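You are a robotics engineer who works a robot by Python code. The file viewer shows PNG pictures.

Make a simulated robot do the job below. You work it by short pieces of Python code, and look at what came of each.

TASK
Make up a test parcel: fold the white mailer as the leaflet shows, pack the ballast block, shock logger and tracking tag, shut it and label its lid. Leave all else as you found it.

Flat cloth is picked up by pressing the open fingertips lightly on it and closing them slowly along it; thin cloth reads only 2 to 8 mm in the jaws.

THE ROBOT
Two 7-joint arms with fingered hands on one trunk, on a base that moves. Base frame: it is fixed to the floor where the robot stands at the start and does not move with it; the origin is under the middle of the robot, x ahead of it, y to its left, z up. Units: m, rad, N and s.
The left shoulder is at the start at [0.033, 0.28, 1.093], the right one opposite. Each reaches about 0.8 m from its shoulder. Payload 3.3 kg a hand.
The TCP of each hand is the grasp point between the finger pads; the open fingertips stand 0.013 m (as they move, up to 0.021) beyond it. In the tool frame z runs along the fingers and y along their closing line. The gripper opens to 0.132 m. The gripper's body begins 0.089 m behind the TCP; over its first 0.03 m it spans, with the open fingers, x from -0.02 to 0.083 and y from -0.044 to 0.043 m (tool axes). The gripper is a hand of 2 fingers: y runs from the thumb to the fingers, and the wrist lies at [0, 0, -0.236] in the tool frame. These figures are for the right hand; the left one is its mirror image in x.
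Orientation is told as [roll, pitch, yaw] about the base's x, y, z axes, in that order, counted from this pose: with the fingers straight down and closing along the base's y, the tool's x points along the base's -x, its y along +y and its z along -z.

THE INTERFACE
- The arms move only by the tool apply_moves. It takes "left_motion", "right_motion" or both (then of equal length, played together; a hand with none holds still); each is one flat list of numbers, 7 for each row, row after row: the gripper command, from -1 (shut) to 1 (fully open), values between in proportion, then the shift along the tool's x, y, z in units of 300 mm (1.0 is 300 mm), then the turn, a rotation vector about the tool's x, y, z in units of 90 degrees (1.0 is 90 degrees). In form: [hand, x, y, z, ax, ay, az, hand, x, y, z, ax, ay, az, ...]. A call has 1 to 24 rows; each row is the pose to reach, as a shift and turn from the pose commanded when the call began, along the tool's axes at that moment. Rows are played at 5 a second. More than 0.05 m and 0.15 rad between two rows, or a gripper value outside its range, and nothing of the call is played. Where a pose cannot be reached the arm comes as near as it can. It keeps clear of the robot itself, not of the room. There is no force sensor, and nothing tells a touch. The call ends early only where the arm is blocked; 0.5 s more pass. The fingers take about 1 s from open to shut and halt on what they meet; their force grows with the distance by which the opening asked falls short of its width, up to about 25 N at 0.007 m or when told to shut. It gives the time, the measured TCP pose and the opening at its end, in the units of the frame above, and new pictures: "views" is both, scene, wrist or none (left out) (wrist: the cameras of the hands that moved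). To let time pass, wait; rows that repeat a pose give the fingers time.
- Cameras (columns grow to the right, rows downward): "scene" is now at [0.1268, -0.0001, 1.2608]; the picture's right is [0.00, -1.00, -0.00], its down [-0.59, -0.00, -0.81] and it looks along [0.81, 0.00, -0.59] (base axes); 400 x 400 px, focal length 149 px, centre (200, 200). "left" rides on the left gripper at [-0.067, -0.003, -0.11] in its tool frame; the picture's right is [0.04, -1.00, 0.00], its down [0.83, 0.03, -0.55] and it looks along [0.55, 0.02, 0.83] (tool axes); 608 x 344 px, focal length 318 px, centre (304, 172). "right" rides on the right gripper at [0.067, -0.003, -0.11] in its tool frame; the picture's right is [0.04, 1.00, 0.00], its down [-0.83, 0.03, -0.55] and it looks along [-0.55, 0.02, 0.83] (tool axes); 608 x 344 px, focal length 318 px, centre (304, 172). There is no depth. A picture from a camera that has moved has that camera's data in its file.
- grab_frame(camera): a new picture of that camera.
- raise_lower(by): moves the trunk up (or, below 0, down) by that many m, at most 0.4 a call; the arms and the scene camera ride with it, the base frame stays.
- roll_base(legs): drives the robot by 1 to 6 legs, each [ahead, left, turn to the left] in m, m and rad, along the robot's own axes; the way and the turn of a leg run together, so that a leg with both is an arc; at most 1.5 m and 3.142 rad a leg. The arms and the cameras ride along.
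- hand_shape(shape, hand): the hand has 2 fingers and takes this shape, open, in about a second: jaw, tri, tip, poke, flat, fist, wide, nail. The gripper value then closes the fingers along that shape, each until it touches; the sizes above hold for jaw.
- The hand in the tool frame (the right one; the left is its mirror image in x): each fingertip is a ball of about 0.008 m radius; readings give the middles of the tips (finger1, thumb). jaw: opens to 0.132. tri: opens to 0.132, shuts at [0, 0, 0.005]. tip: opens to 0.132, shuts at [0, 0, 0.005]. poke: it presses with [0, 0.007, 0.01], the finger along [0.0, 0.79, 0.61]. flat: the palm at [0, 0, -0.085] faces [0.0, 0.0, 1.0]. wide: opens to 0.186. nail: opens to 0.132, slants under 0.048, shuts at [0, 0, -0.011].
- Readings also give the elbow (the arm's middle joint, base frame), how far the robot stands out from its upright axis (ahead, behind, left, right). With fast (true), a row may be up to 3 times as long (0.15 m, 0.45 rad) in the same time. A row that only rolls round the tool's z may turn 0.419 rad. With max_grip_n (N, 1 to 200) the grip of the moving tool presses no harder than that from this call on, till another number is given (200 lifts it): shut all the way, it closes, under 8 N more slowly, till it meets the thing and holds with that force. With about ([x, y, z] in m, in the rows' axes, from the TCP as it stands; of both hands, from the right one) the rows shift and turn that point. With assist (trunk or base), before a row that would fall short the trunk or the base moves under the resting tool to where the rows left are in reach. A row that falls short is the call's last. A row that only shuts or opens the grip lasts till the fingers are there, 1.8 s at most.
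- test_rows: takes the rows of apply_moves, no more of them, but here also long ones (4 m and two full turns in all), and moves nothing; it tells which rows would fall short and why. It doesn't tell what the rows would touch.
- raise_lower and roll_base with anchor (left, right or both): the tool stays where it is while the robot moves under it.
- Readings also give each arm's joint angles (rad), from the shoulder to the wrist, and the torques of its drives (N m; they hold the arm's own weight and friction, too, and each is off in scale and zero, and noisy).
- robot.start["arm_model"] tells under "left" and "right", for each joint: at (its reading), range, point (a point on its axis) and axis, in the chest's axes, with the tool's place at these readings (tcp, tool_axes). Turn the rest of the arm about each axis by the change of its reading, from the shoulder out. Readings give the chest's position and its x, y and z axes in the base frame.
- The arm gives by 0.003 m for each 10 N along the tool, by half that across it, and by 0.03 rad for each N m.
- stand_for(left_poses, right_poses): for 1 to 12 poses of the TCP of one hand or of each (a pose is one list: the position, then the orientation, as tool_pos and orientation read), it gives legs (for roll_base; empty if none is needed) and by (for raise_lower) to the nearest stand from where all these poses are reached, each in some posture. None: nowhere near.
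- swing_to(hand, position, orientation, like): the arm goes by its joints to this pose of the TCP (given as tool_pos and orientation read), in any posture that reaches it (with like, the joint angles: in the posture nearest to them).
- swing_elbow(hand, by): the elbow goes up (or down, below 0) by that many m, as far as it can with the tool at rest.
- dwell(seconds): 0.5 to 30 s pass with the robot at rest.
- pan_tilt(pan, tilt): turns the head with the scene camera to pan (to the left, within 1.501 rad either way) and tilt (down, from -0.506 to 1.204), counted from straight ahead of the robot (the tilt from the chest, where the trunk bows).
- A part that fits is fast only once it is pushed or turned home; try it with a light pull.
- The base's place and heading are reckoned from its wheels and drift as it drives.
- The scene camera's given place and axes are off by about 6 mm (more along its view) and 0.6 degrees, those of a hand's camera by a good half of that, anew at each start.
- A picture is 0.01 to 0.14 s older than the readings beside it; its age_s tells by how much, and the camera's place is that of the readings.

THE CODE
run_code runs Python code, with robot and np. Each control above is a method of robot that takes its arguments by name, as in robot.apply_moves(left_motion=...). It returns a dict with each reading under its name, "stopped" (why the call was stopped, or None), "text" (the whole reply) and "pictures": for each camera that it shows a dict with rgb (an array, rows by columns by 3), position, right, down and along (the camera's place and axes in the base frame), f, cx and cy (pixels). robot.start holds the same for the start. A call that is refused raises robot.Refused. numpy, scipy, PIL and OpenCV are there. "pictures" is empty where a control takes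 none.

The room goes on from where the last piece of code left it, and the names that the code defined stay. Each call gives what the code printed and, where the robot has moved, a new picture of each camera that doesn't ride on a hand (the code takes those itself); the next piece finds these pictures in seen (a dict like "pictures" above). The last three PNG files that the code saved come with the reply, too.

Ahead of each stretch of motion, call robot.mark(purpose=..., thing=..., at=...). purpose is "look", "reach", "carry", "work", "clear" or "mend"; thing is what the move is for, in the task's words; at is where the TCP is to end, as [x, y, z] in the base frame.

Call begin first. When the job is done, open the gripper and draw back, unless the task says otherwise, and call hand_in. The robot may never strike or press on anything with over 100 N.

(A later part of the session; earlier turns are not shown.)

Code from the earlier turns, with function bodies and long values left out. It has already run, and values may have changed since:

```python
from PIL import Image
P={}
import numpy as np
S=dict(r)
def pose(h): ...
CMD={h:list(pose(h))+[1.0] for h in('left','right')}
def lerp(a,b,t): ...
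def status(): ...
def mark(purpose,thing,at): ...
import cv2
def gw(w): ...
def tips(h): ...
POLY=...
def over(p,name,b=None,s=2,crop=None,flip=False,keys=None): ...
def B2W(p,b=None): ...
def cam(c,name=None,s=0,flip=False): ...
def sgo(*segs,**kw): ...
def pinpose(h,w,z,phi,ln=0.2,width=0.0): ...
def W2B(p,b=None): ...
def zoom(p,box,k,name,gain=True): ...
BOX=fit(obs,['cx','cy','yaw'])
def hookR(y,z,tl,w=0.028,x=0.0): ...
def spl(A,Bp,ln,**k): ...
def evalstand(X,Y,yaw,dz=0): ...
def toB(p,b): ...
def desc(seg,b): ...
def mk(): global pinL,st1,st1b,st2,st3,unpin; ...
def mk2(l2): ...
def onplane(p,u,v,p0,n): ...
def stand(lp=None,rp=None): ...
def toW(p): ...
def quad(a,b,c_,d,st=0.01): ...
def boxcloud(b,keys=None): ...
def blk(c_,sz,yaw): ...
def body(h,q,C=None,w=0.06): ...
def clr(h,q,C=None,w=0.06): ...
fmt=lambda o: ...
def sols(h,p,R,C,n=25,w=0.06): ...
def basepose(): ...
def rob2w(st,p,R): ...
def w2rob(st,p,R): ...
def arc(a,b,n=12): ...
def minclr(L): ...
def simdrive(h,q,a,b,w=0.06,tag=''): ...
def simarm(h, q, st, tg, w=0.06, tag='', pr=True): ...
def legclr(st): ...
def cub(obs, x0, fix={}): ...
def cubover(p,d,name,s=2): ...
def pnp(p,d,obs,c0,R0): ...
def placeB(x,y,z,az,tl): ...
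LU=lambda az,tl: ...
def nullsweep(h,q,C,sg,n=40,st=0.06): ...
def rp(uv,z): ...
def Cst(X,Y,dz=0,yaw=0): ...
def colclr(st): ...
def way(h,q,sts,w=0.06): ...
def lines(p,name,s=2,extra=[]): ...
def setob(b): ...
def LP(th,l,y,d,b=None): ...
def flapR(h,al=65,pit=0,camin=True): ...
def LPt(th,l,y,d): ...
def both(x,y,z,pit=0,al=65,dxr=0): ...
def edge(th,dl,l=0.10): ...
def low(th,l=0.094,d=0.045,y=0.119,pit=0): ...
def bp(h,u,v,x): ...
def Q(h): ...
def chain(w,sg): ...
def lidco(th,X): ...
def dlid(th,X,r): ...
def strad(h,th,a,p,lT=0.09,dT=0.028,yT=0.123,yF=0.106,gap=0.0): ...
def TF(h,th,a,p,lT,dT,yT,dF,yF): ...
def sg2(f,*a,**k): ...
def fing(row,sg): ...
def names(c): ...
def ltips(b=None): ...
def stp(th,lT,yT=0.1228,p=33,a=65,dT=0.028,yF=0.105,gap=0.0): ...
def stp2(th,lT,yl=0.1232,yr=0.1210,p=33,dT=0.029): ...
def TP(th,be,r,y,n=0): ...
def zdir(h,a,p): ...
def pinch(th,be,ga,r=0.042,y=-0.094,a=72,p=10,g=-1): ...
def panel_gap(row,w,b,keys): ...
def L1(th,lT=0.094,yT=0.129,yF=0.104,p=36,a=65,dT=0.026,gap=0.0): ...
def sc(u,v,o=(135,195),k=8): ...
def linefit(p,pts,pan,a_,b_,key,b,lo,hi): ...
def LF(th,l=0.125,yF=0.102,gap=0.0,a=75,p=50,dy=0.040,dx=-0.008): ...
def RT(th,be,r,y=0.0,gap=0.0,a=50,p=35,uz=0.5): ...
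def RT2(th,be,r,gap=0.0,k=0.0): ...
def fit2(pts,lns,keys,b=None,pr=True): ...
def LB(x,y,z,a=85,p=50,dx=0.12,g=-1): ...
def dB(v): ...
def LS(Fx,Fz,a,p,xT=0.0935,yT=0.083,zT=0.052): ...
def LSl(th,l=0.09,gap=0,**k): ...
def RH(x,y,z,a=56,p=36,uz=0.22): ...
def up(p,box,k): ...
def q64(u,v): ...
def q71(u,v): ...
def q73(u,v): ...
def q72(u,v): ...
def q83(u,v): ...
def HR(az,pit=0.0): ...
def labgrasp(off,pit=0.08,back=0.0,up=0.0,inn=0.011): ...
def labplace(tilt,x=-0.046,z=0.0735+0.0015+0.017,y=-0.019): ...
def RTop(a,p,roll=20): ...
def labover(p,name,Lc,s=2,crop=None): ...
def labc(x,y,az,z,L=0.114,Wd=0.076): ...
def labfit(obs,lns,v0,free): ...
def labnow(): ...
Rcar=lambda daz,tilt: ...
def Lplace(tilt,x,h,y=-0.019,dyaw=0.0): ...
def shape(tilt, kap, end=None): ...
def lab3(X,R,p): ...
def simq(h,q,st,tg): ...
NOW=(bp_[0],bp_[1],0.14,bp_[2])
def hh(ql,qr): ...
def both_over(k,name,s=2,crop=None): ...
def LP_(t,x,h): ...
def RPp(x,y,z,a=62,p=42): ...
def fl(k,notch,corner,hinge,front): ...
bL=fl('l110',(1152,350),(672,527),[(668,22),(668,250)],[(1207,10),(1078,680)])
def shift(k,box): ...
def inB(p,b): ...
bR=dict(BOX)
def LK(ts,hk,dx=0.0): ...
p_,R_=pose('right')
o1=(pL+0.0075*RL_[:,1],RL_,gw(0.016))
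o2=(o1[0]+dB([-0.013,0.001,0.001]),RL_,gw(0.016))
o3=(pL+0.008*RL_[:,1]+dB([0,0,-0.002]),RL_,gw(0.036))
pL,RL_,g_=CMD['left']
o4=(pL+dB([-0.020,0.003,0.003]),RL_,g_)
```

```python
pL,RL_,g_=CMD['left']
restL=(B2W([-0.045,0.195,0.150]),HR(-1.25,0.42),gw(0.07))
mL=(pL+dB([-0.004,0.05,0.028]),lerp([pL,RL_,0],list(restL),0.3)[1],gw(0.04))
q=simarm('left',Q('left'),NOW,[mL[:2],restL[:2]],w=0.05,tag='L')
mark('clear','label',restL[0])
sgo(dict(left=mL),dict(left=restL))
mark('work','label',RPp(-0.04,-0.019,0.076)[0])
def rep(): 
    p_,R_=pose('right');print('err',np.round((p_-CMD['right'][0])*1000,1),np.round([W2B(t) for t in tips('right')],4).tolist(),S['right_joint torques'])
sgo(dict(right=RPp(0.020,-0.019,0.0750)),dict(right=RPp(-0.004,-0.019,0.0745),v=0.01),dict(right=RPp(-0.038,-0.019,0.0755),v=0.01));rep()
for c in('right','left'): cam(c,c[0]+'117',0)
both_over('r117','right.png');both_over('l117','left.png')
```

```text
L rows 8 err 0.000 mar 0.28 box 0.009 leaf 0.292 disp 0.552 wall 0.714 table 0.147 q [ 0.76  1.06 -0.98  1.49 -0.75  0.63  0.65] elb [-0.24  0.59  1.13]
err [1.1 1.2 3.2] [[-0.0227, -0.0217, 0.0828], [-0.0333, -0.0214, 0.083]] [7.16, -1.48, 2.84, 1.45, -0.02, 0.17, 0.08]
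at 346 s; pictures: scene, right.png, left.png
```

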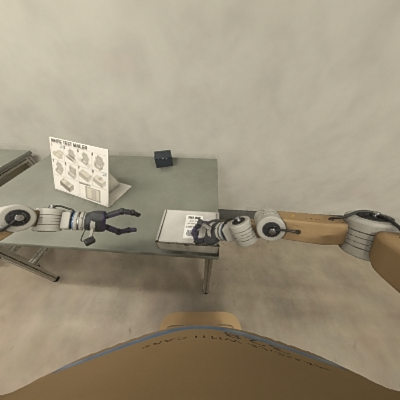

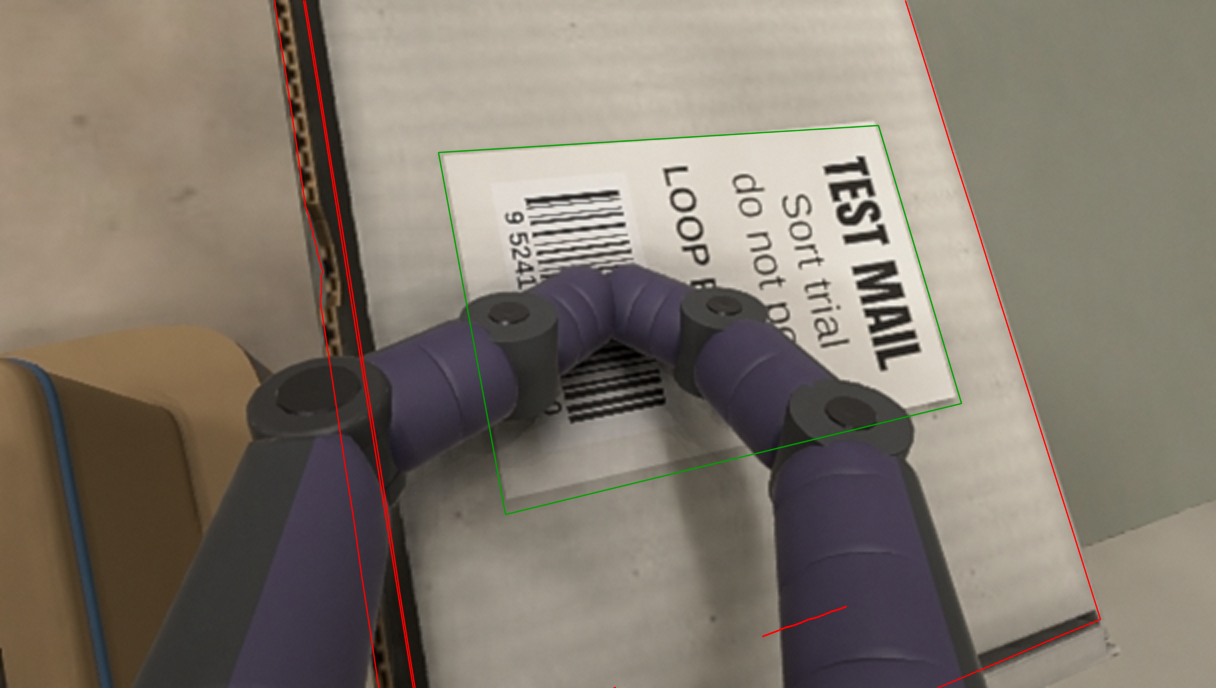

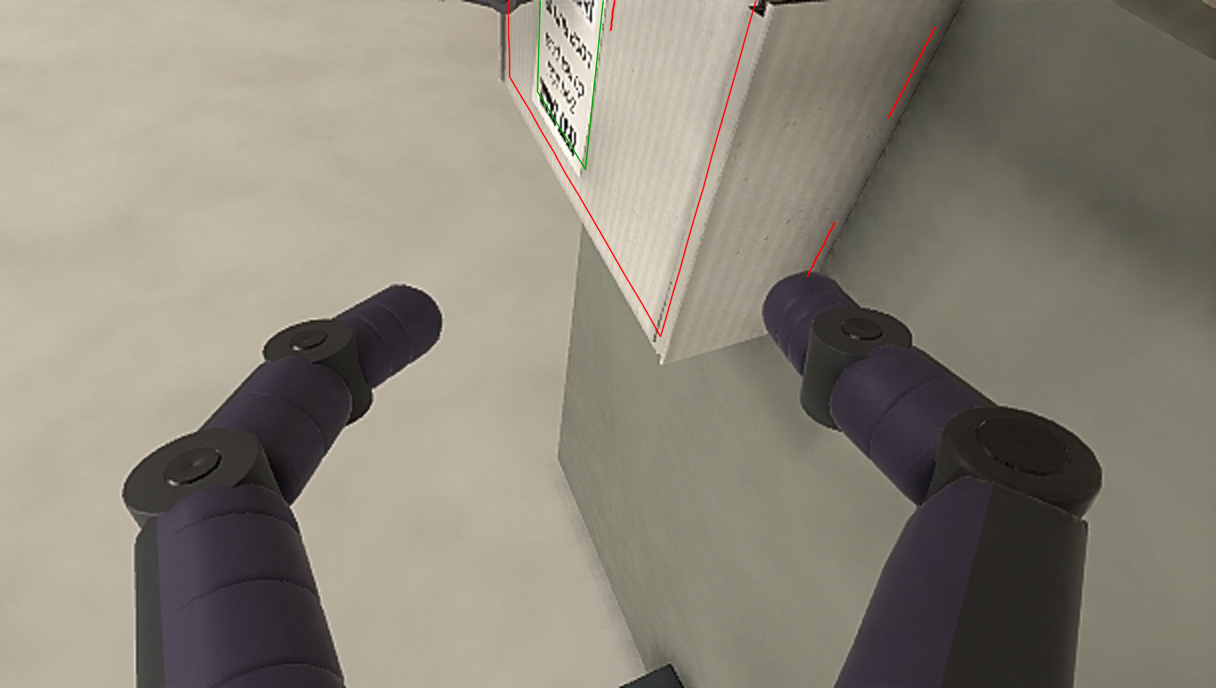

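```python
mark('work','label',RPp(-0.05,0.008,0.075)[0])
sgo(dict(right=RPp(-0.050,-0.026,0.0745),v=0.012),dict(right=RPp(-0.050,-0.044,0.0740),v=0.012));rep()
cam('right','r118',0)
sgo(dict(right=RPp(0.0,-0.044,0.0745),v=0.015),dict(right=RPp(0.040,-0.044,0.0755),v=0.015));rep()
cam('right','r119',0)
both_over('r118','a.png');both_over('r119','b.png')
```

```text
err [-0.   4.3  5.3] [[-0.0359, -0.0436, 0.0834], [-0.0465, -0.0434, 0.0836]] [6.63, 1.81, 1.29, -1.59, -0.9, -0.83, 0.04]
err [-0.7  3.1  4.1] [[0.0534, -0.0448, 0.0836], [0.0429, -0.0446, 0.0839]] [8.79, 0.18, 2.99, -1.09, 0.14, -0.79, 0.04]
at 349 s; pictures: scene, a.png, b.png
```

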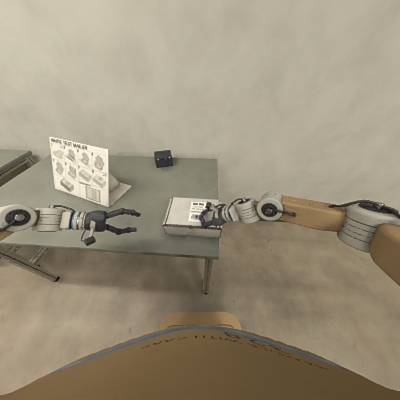

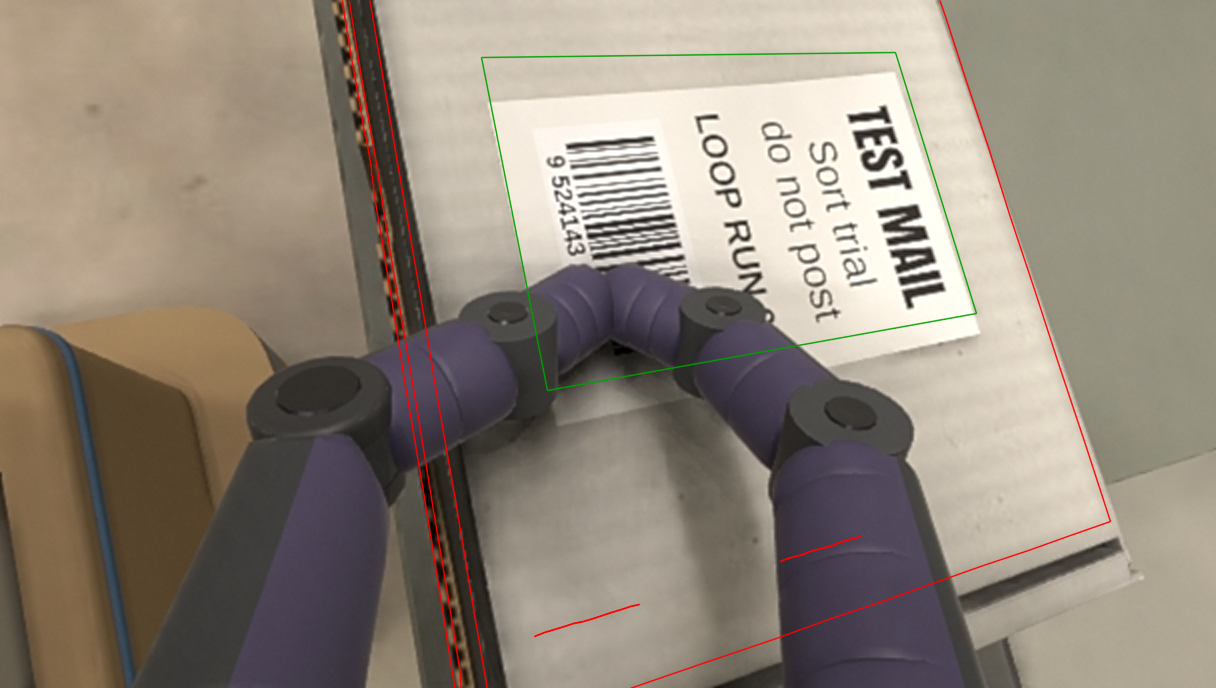

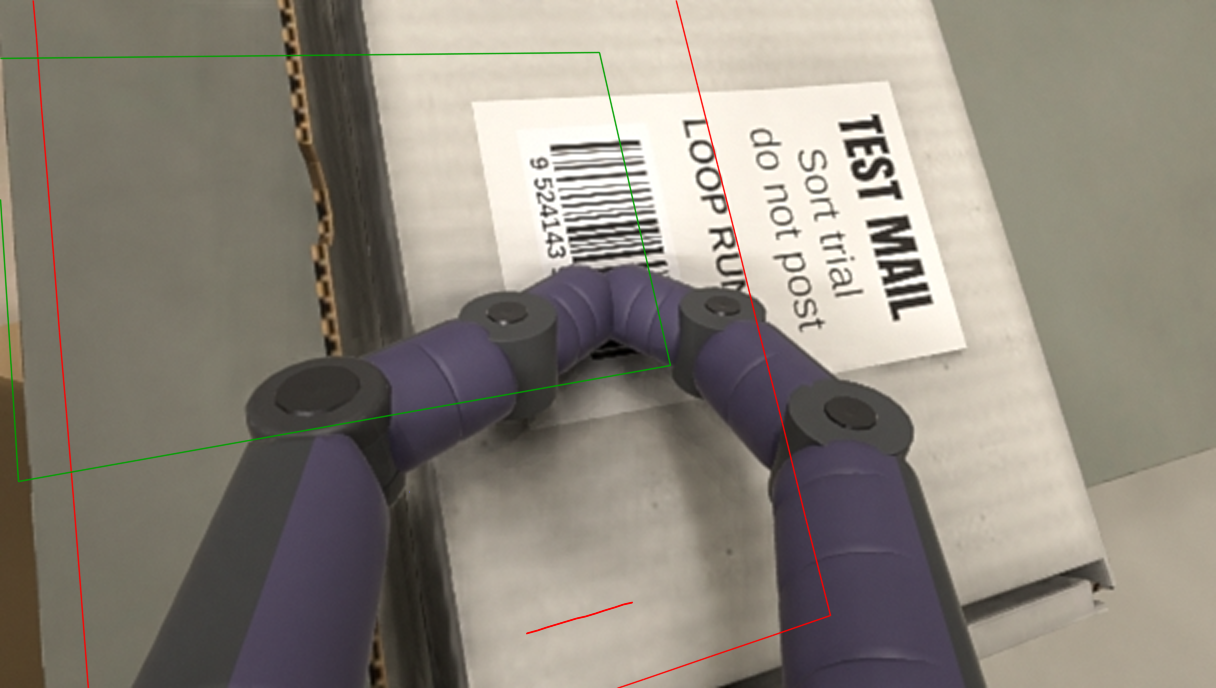

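```python
for c in('right','left','scene'): cam(c,c[0]+'120',0)
Image.fromarray(up(P['s120'],(140,175,250,255),10)).save('scene.png')
Image.fromarray(cv2.resize(P['l120']['rgb'],None,fx=2,fy=2,interpolation=cv2.INTER_CUBIC)).save('left.png')
Image.fromarray(np.hstack([up(P['r118'],(470,230,590,344),6),up(P['r120'],(470,230,590,344),6)])).save('z.png')
```

```text
at 349 s; pictures: scene.png, left.png, z.png
```

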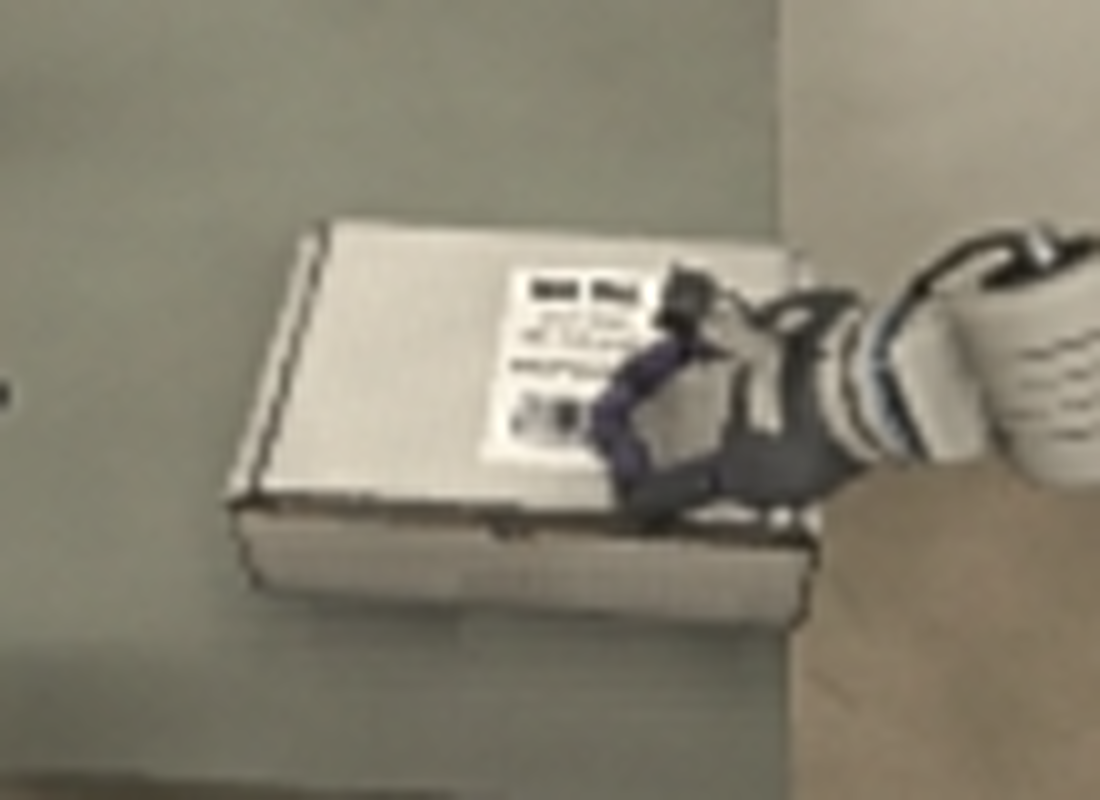

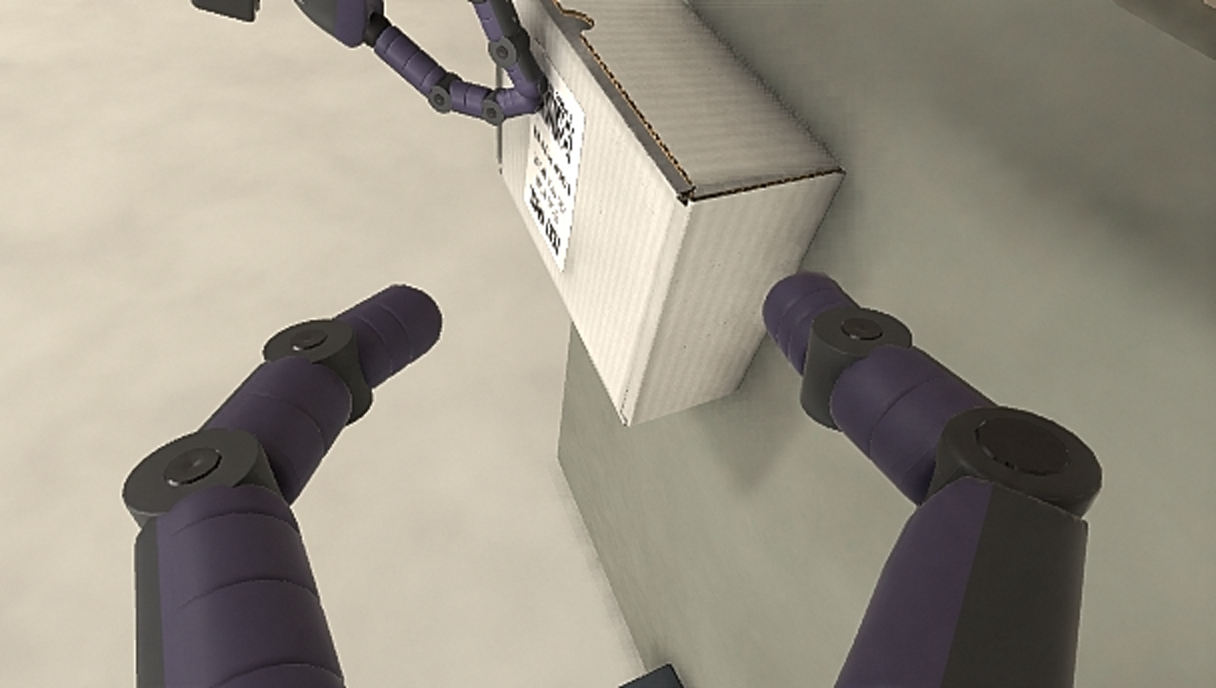

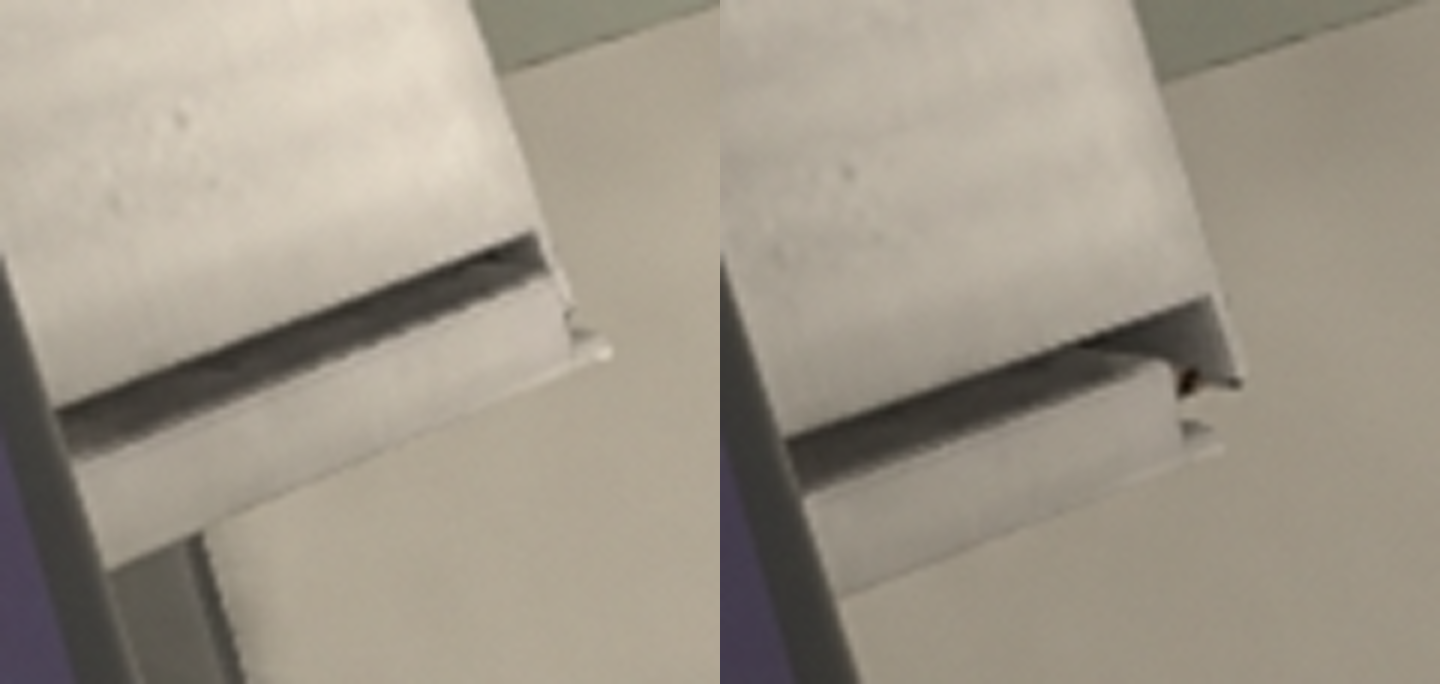

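```python
print(BOX, bR)
status()
rep()
```

```text
{'cx': np.float64(0.0914676075908717), 'cy': np.float64(0.1268215532956936), 'yaw': -0.03, 'z': 0.781, 'f': 88, 'b': 90, 'lid': 90, 'tuck': 90, 'efr': 90, 'efl': 90, 'ebr': 90, 'ebl': 90, 'dr': np.float64(91.7848482107178), 'dl': 89, 'sr': 90, 'pr': 90, 'ir': 90, 'sl': 90, 'pl': 90, 'il': 90, 'roll': 0, 'pitch': 0} {'cx': np.float64(0.0914676075908717), 'cy': np.float64(0.1268215532956936), 'yaw': -0.03, 'z': 0.781, 'f': 88, 'b': 90, 'lid': 90, 'tuck': 90, 'efr': 90, 'efl': 90, 'ebr': 90, 'ebl': 90, 'dr': np.float64(91.7848482107178), 'dl': 89, 'sr': 90, 'pr': 90, 'ir': 90, 'sl': 90, 'pl': 90, 'il': 90, 'roll': 0, 'pitch': 0}
left p [0.05   0.3248 0.9317] err [-2.3  1.7  0.7] aerr 0.007 w 0.0703 q [0.728, 1.045, -0.908, 1.496, -0.796, 0.604, 0.637] tq [9.17, 7.3, 6.52, 2.85, 0.66, 0.52, 0.06]
right p [0.135  0.0794 0.866 ] err [-0.7  3.1  4.1] aerr 0.003 w 0.0002 q [1.161, 0.4, -1.588, 1.44, -0.454, -0.234, 2.515] tq [8.79, 0.18, 2.99, -1.09, 0.14, -0.79, 0.04]
err [-0.7  3.1  4.1] [[0.0534, -0.0448, 0.0836], [0.0429, -0.0446, 0.0839]] [8.79, 0.18, 2.99, -1.09, 0.14, -0.79, 0.04]
at 349 s; pictures: none, as the robot has not moved
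```

```python
cam('left','l121',0);cam('right','r121',0);cam('scene','s121',0)
Image.fromarray(cv2.resize(P['l121']['rgb'],None,fx=2,fy=2,interpolation=cv2.INTER_CUBIC)).save('a.png')
Image.fromarray(cv2.resize(P['r121']['rgb'],None,fx=2,fy=2,interpolation=cv2.INTER_CUBIC)).save('b.png')
Image.fromarray(up(P['s121'],(120,120,320,320),5)).save('c.png')
for k in ('l121','r121','s121'): print(k,np.round(P[k]['position'],3),np.round(P[k]['along'],2))
print({k:np.round(v,4).tolist() for k,v in POLY.items()})
```

```text
l121 [-0.051  0.402  0.976] [ 0.77 -0.55 -0.32]
r121 [0.092 0.056 0.984] [ 0.32  0.14 -0.94]
s121 [-0.264  0.064  1.391] [ 0.69  0.03 -0.72]
{'base': [[-0.083, -0.1255], [0.083, -0.1255], [0.083, 0.1255], [-0.083, 0.1255]], 'f': [[0.0, -0.123], [-0.0735, -0.123], [-0.0735, -0.01], [-0.0635, 0.0], [-0.0735, 0.01], [-0.0735, 0.123], [0.0, 0.123]], 'b': [[0.0, -0.123], [0.0735, -0.123], [0.0735, 0.123], [0.0, 0.123]], 'lid': [[0.0, -0.117], [0.162, -0.117], [0.162, 0.117], [0.0, 0.117]], 'tuck': [[0.0, -0.112], [0.048, -0.112], [0.064, -0.096], [0.064, 0.096], [0.048, 0.112], [0.0, 0.112]], 'efl': [[-0.002, 0.0], [-0.002, 0.0775], [-0.055, 0.0775], [-0.068, 0.053], [-0.072, 0.0]], 'ebl': [[0.002, 0.0], [0.002, 0.0775], [0.055, 0.0775], [0.068, 0.053], [0.072, 0.0]], 'dl': [[0.002, 0.0], [0.008, 0.016], [0.03, 0.04], [0.069, 0.063], [0.129, 0.063], [0.155, 0.0]], 'sl': [[-0.083, 0.0], [-0.083, 0.072], [0.083, 0.072], [0.083, 0.0]], 'pl': [[-0.08, 0.0], [-0.08, 0.006], [0.08, 0.006], [0.08, 0.0]], 'il': [[-0.08, 0.0], [-0.076, 0.072], [0.076, 0.072], [0.08, 0.0]], 'efr': [[-0.002, 0.0], [-0.002, -0.0775], [-0.055, -0.0775], [-0.068, -0.053], [-0.072, 0.0]], 'ebr': [[0.002, 0.0], [0.002, -0.0775], [0.055, -0.0775], [0.068, -0.053], [0.072, 0.0]], 'dr': [[0.002, 0.0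], [0.008, -0.016], [0.03, -0.04], [0.069, -0.063], [0.129, -0.063], [0.155, 0.0]], 'sr': [[-0.083, 0.0], [-0.083, -0.072], [0.083, -0.072], [0.083, 0.0]], 'pr': [[-0.08, 0.0], [-0.08, -0.006], [0.08, -0.006], [0.08, 0.0]], 'ir': [[-0.08, 0.0], [-0.076, -0.072], [0.076, -0.072], [0.08, 0.0]]}
at 349 s; pictures: a.png, b.png, c.png
```

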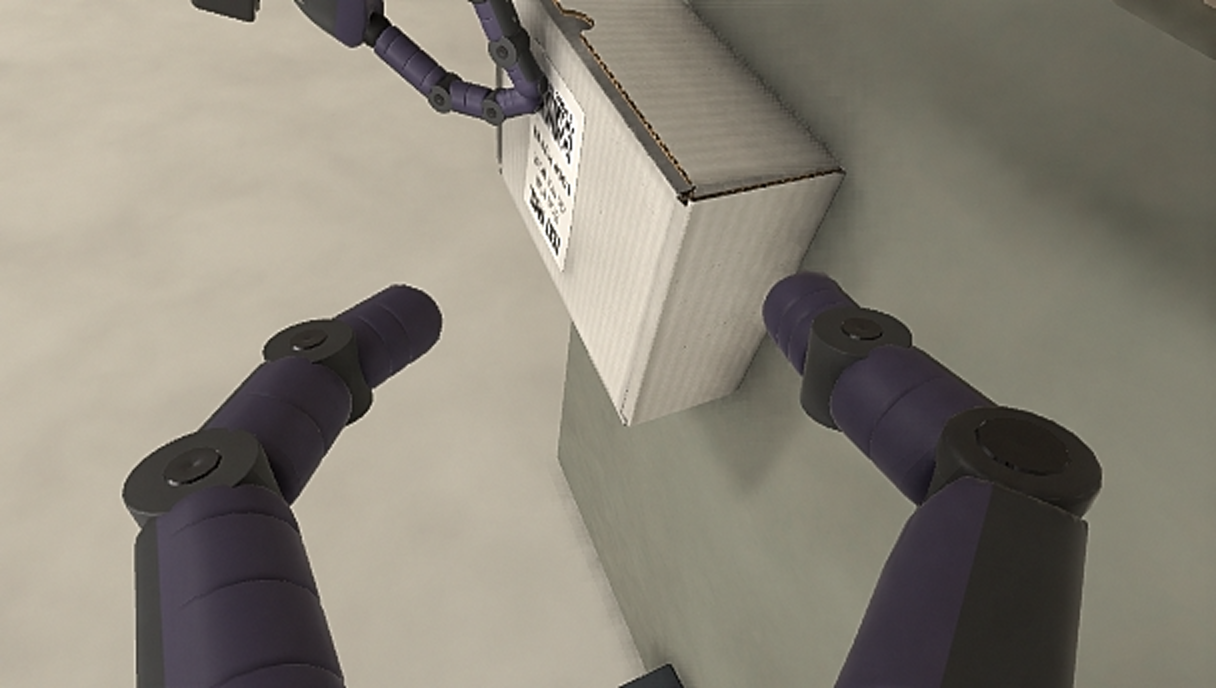

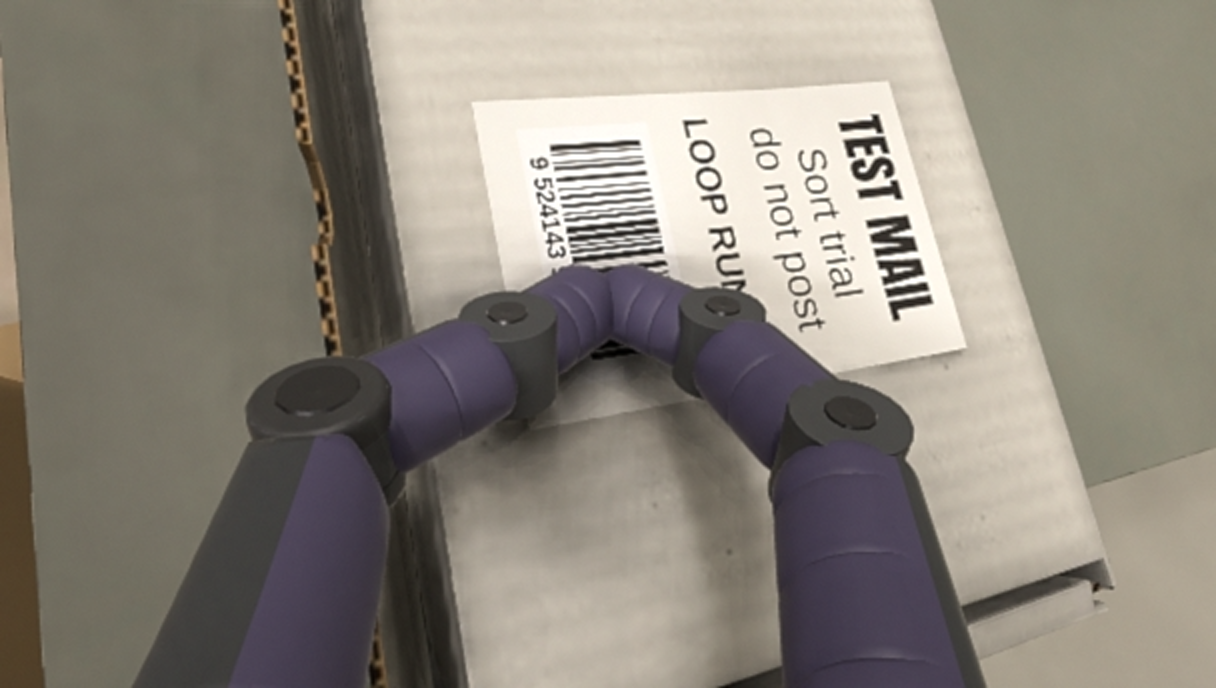

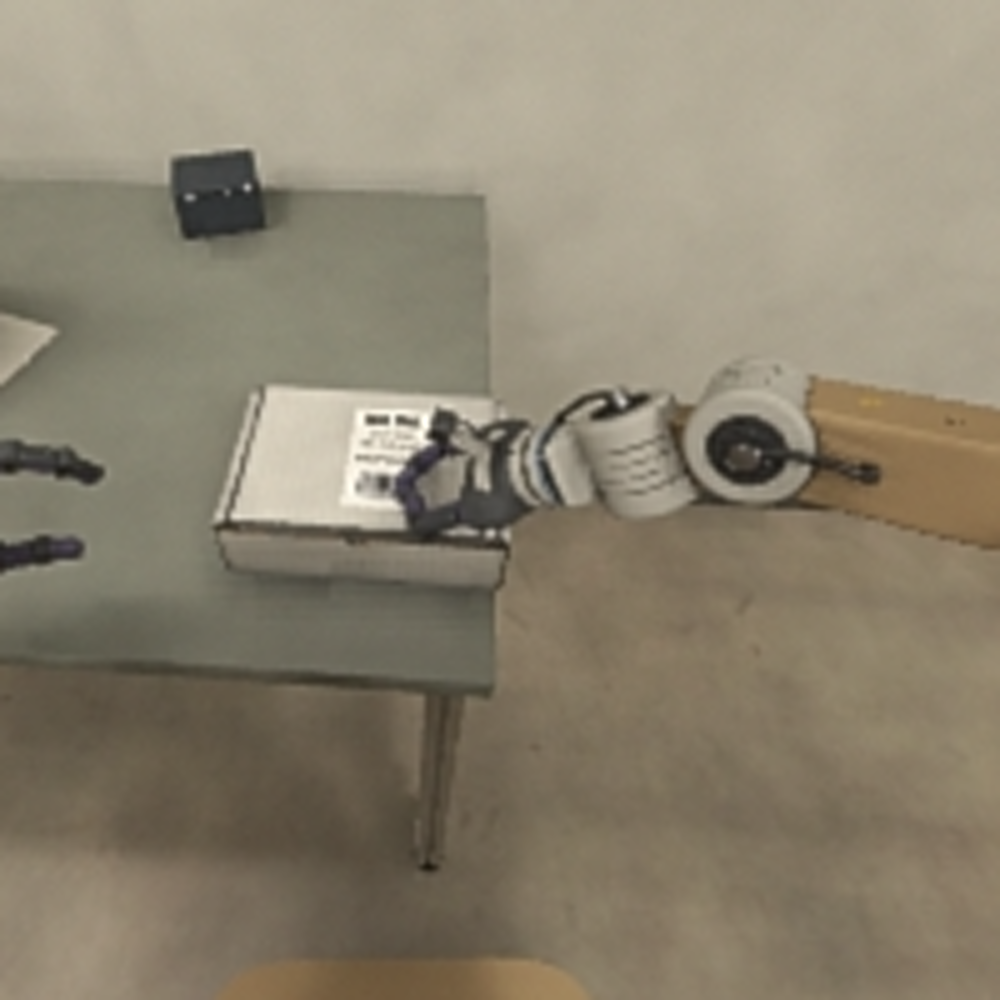

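```python
BOLD=dict(BOX)
b=dict(BOX);b.update(cx=0.175,cy=0.115,yaw=-0.04)
pl=P['l121']
b=fit2([(pl,2,'sl',-0.083,0,(845,172)),(pl,2,'sl',0.083,0,(738,389)),(pl,2,'sl',-0.083,0.072,(692,202)),(pl,2,'sl',0.083,0.072,(636,424))],[],['cx','cy','yaw'],b)
over(pl,'a.png',b,s=3,crop=(220,0,460,240),keys=['f','b','lid','sl','sr'])
over(P['r121'],'b.png',b,s=2,keys=['f','b','lid','sl','sr'])
over(P['s121'],'c.png',b,s=8,crop=(150,180,240,260),keys=['f','b','lid','sl','sr'])
```

```text
{'cx': 0.1791, 'cy': 0.1126, 'yaw': -0.0266} res [-0.8 -0.2 -0.2  0.8  1.5 -0.2 -1.1 -0.1]
at 349 s; pictures: a.png, b.png, c.png
```

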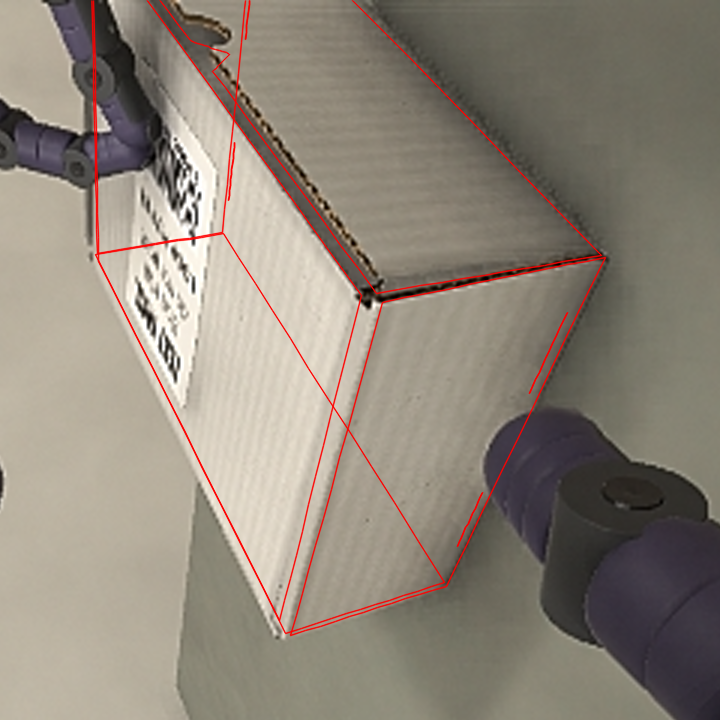

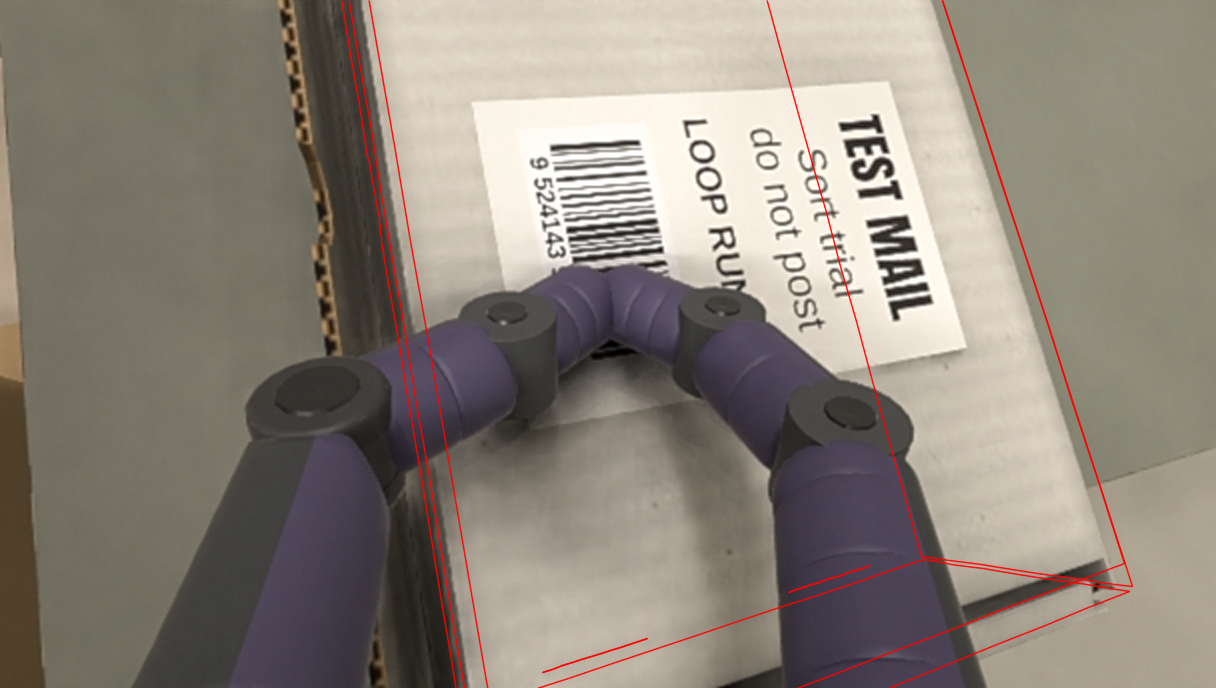

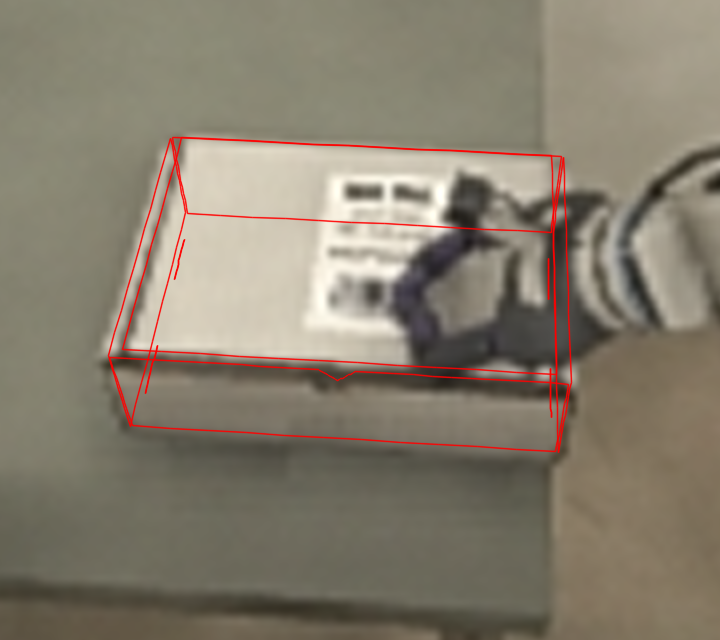

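```python
pr=P['r121']
Image.fromarray(up(pr,(460,250,590,344),8)).save('a.png')
Image.fromarray(cv2.resize(P['r118']['rgb'],None,fx=2,fy=2,interpolation=cv2.INTER_CUBIC)).save('b.png')
Image.fromarray(np.hstack([up(pl,(320,70,380,130),8),up(pl,(285,170,345,230),8)])).save('c.png')
```

```text
at 349 s; pictures: a.png, b.png, c.png
```

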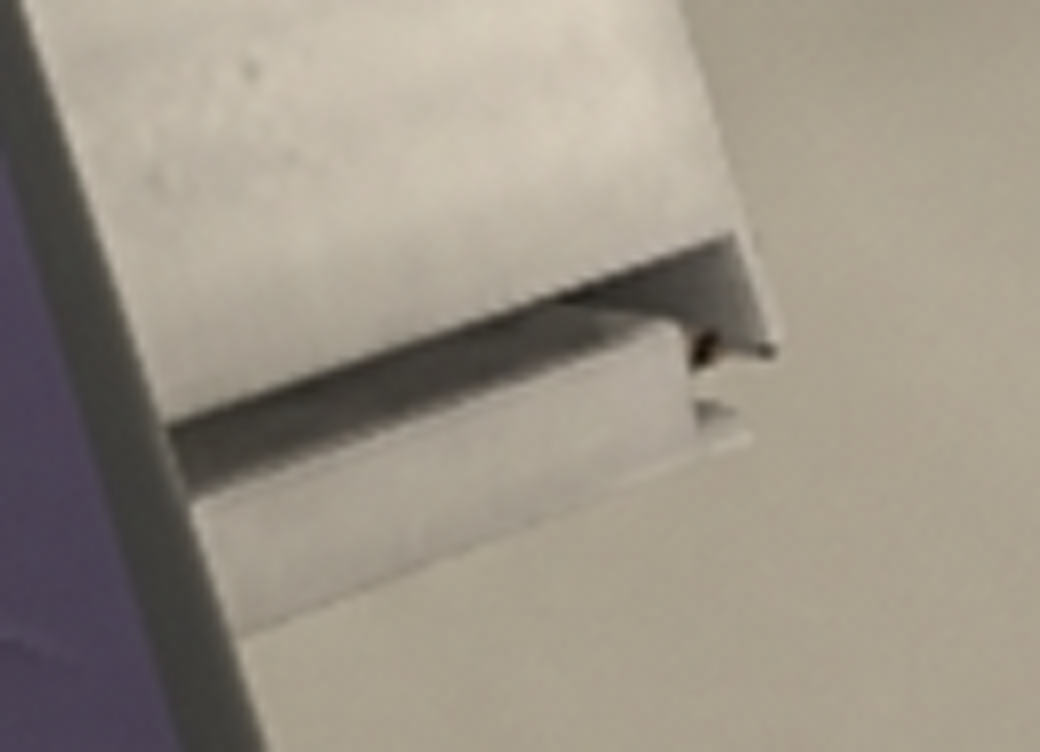

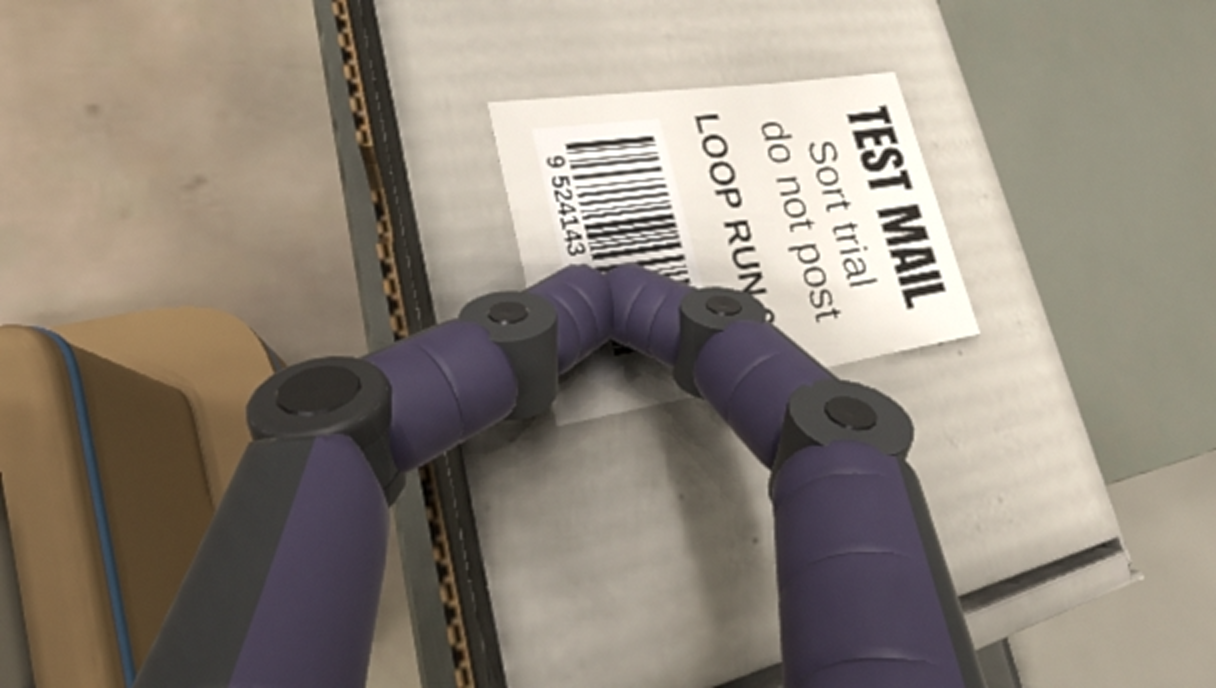

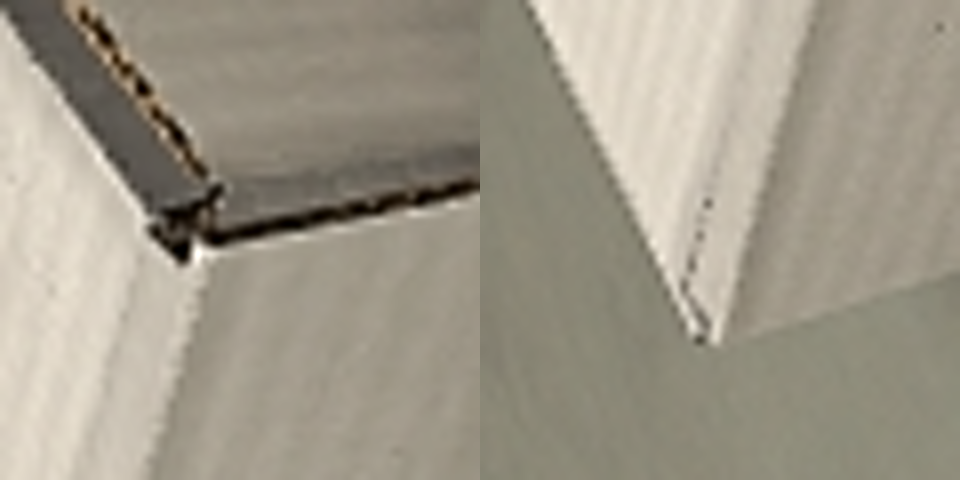

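```python
pts=[(pl,2,'sl',-0.083,0,(845,172)),(pl,2,'sl',0.083,0,(738,389)),(pl,1,'sl',-0.083,0.072,(320+205/8,70+250/8)),(pl,1,'sl',0.083,0.072,(285+(718-480)/8,170+343/8)),
     (pr,1,'sr',0.083,-0.072,(460+752/8,250+440/8)),(pr,1,'b',0.0735,-0.123,(460+775/8,250+352/8)),(pl,1,'b',0.0735,0.123,(285+(698-480)/8,170+343/8)),(pl,1,'f',-0.0735,0.123,(320+215/8,70+188/8))]
lns=[(pr,2,'f',(-0.0735,-0.123),(-0.0735,0.123),[(285,0),(304,140),(324,270),(333,350),(377,670)]),
     (pr,2,'lid',(0,-0.117),(0,0.117),[(932,0),(1020,270),(1100,550)]),
     (pr,2,'lid',(0.162,-0.117),(0.162,0.117),[(362,0),(390,180),(468,680)])]
b=fit2(pts,lns,['cx','cy','yaw','f','b'],b)
over(pl,'a.png',b,s=3,crop=(220,0,460,240),keys=['f','b','lid','sl','sr'])
over(P['r121'],'b.png',b,s=2,keys=['f','b','lid','sl','sr'])
# before
b0=dict(BOLD);p0=P['r118']
b0=fit2([(p0,2,'sr',0.083,-0.072,(1143,577))],[(p0,2,'f',(-0.0735,-0.123),(-0.0735,0.123),[(339,0),(365,140),(398,330),(460,680)]),
     (p0,2,'lid',(0,-0.117),(0,0.117),[(937,0),(1030,270),(1120,535)]),
     (p0,2,'lid',(0.162,-0.117),(0.162,0.117),[(375,0),(410,190),(505,680)])],['cx','cy','yaw','f','b'],b0)
over(p0,'c.png',b0,s=2,keys=['f','b','lid','sl','sr'])
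```

```text
{'cx': 0.174, 'cy': 0.1139, 'yaw': -0.0481, 'f': 83.1949, 'b': 87.8798} res [ 2.4 -0.5  0.  -0.7  4.3 -0.6  2.2 -2.5  0.8 -3.9  3.   3.5  2.8 -2.3  3.6 -2.5 -2.2 -1.5  0.3 -0.2  1.7 -3.2 -0.4 -2.9 -0.5  0.3  2.9]
{'cx': 0.0959, 'cy': 0.1169, 'yaw': -0.0164, 'f': 84.2556, 'b': 92.3685} res [-0.   0.   0.   0.5 -0.  -0.4 -2.5 -1.9 -1.9  0.9  0.5  1.8]
at 349 s; pictures: a.png, b.png, c.png
```

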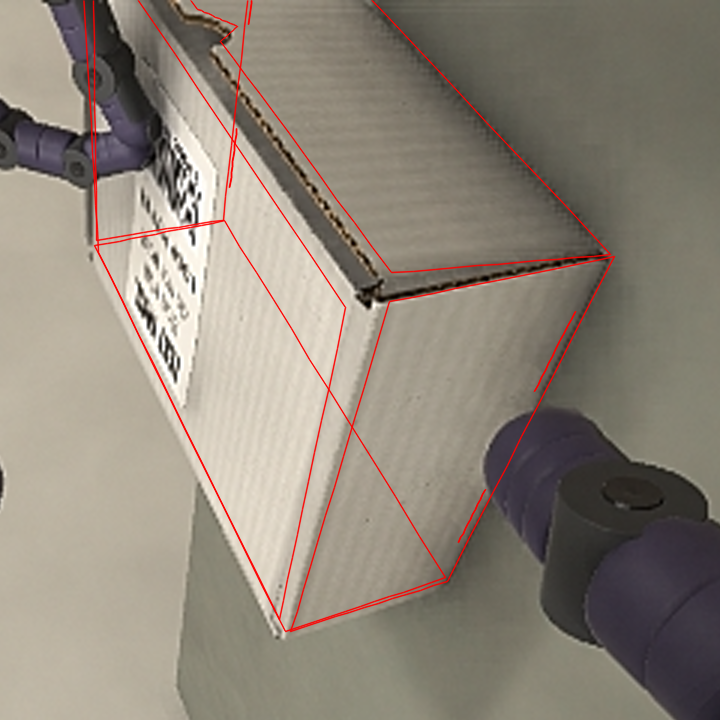

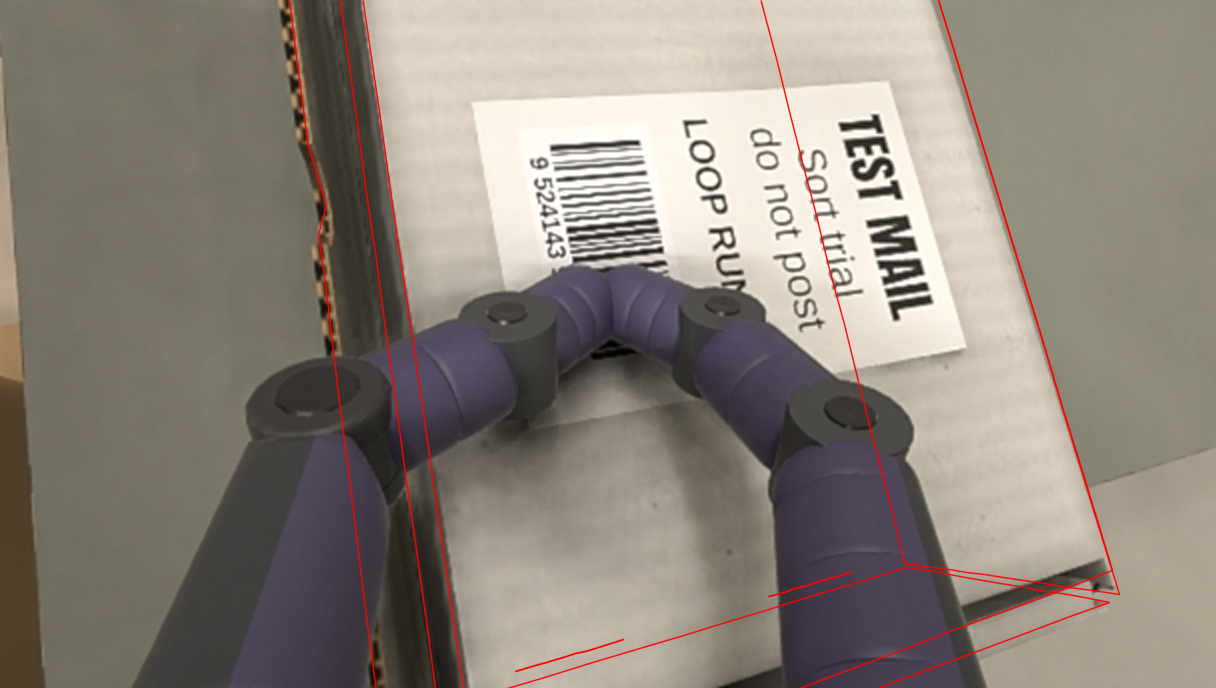

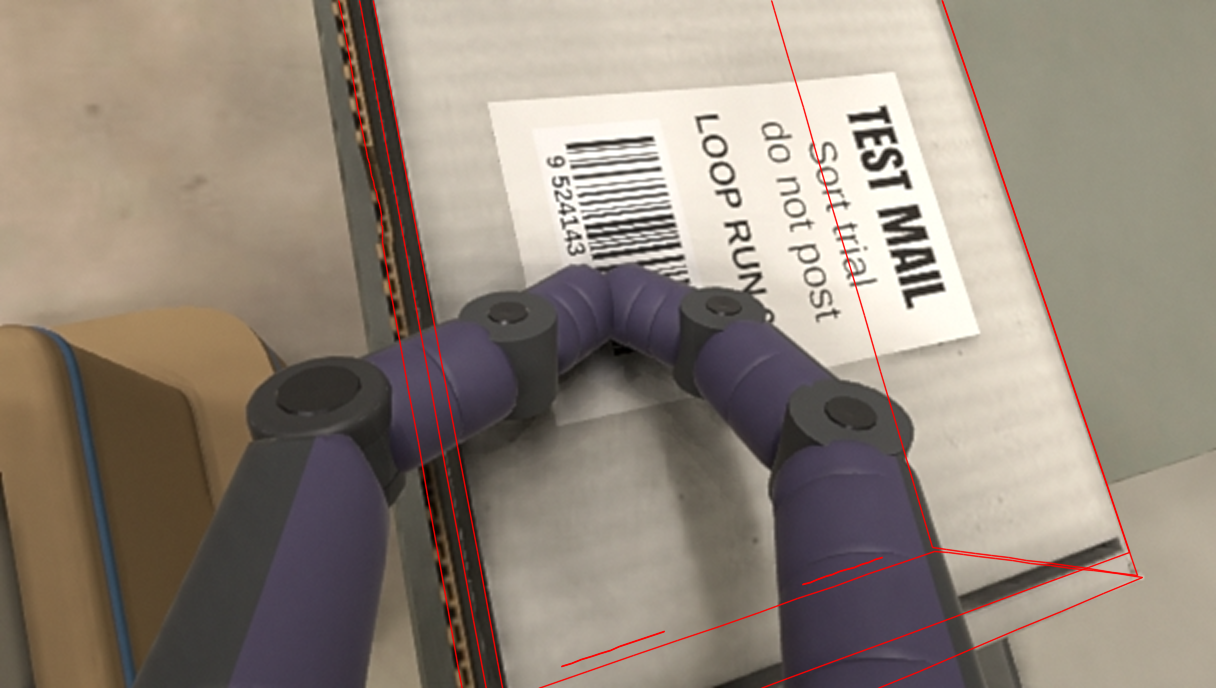

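```python
print([k for k in P if k[0] in 'ls' and k[1:].isdigit() and int(k[1:])>108])
Image.fromarray(up(pl,(240,0,440,150),6)).save('a.png')
ks=[k for k in P if k[0]=='l' and k[1:].isdigit() and 112<int(k[1:])<120]
Image.fromarray(cv2.resize(P[ks[-1]]['rgb'],None,fx=2,fy=2,interpolation=cv2.INTER_CUBIC)).save('b.png');print(ks[-1])
Image.fromarray(up(pr,(120,0,280,200),5)).save('c.png')
```

```text
['l109', 's109', 'l110', 's110', 'l111', 'l112', 's112', 'l113', 'l114', 'l115', 'l116', 'l117', 'l120', 's120', 'l121', 's121']
l117
at 349 s; pictures: a.png, b.png, c.png
```

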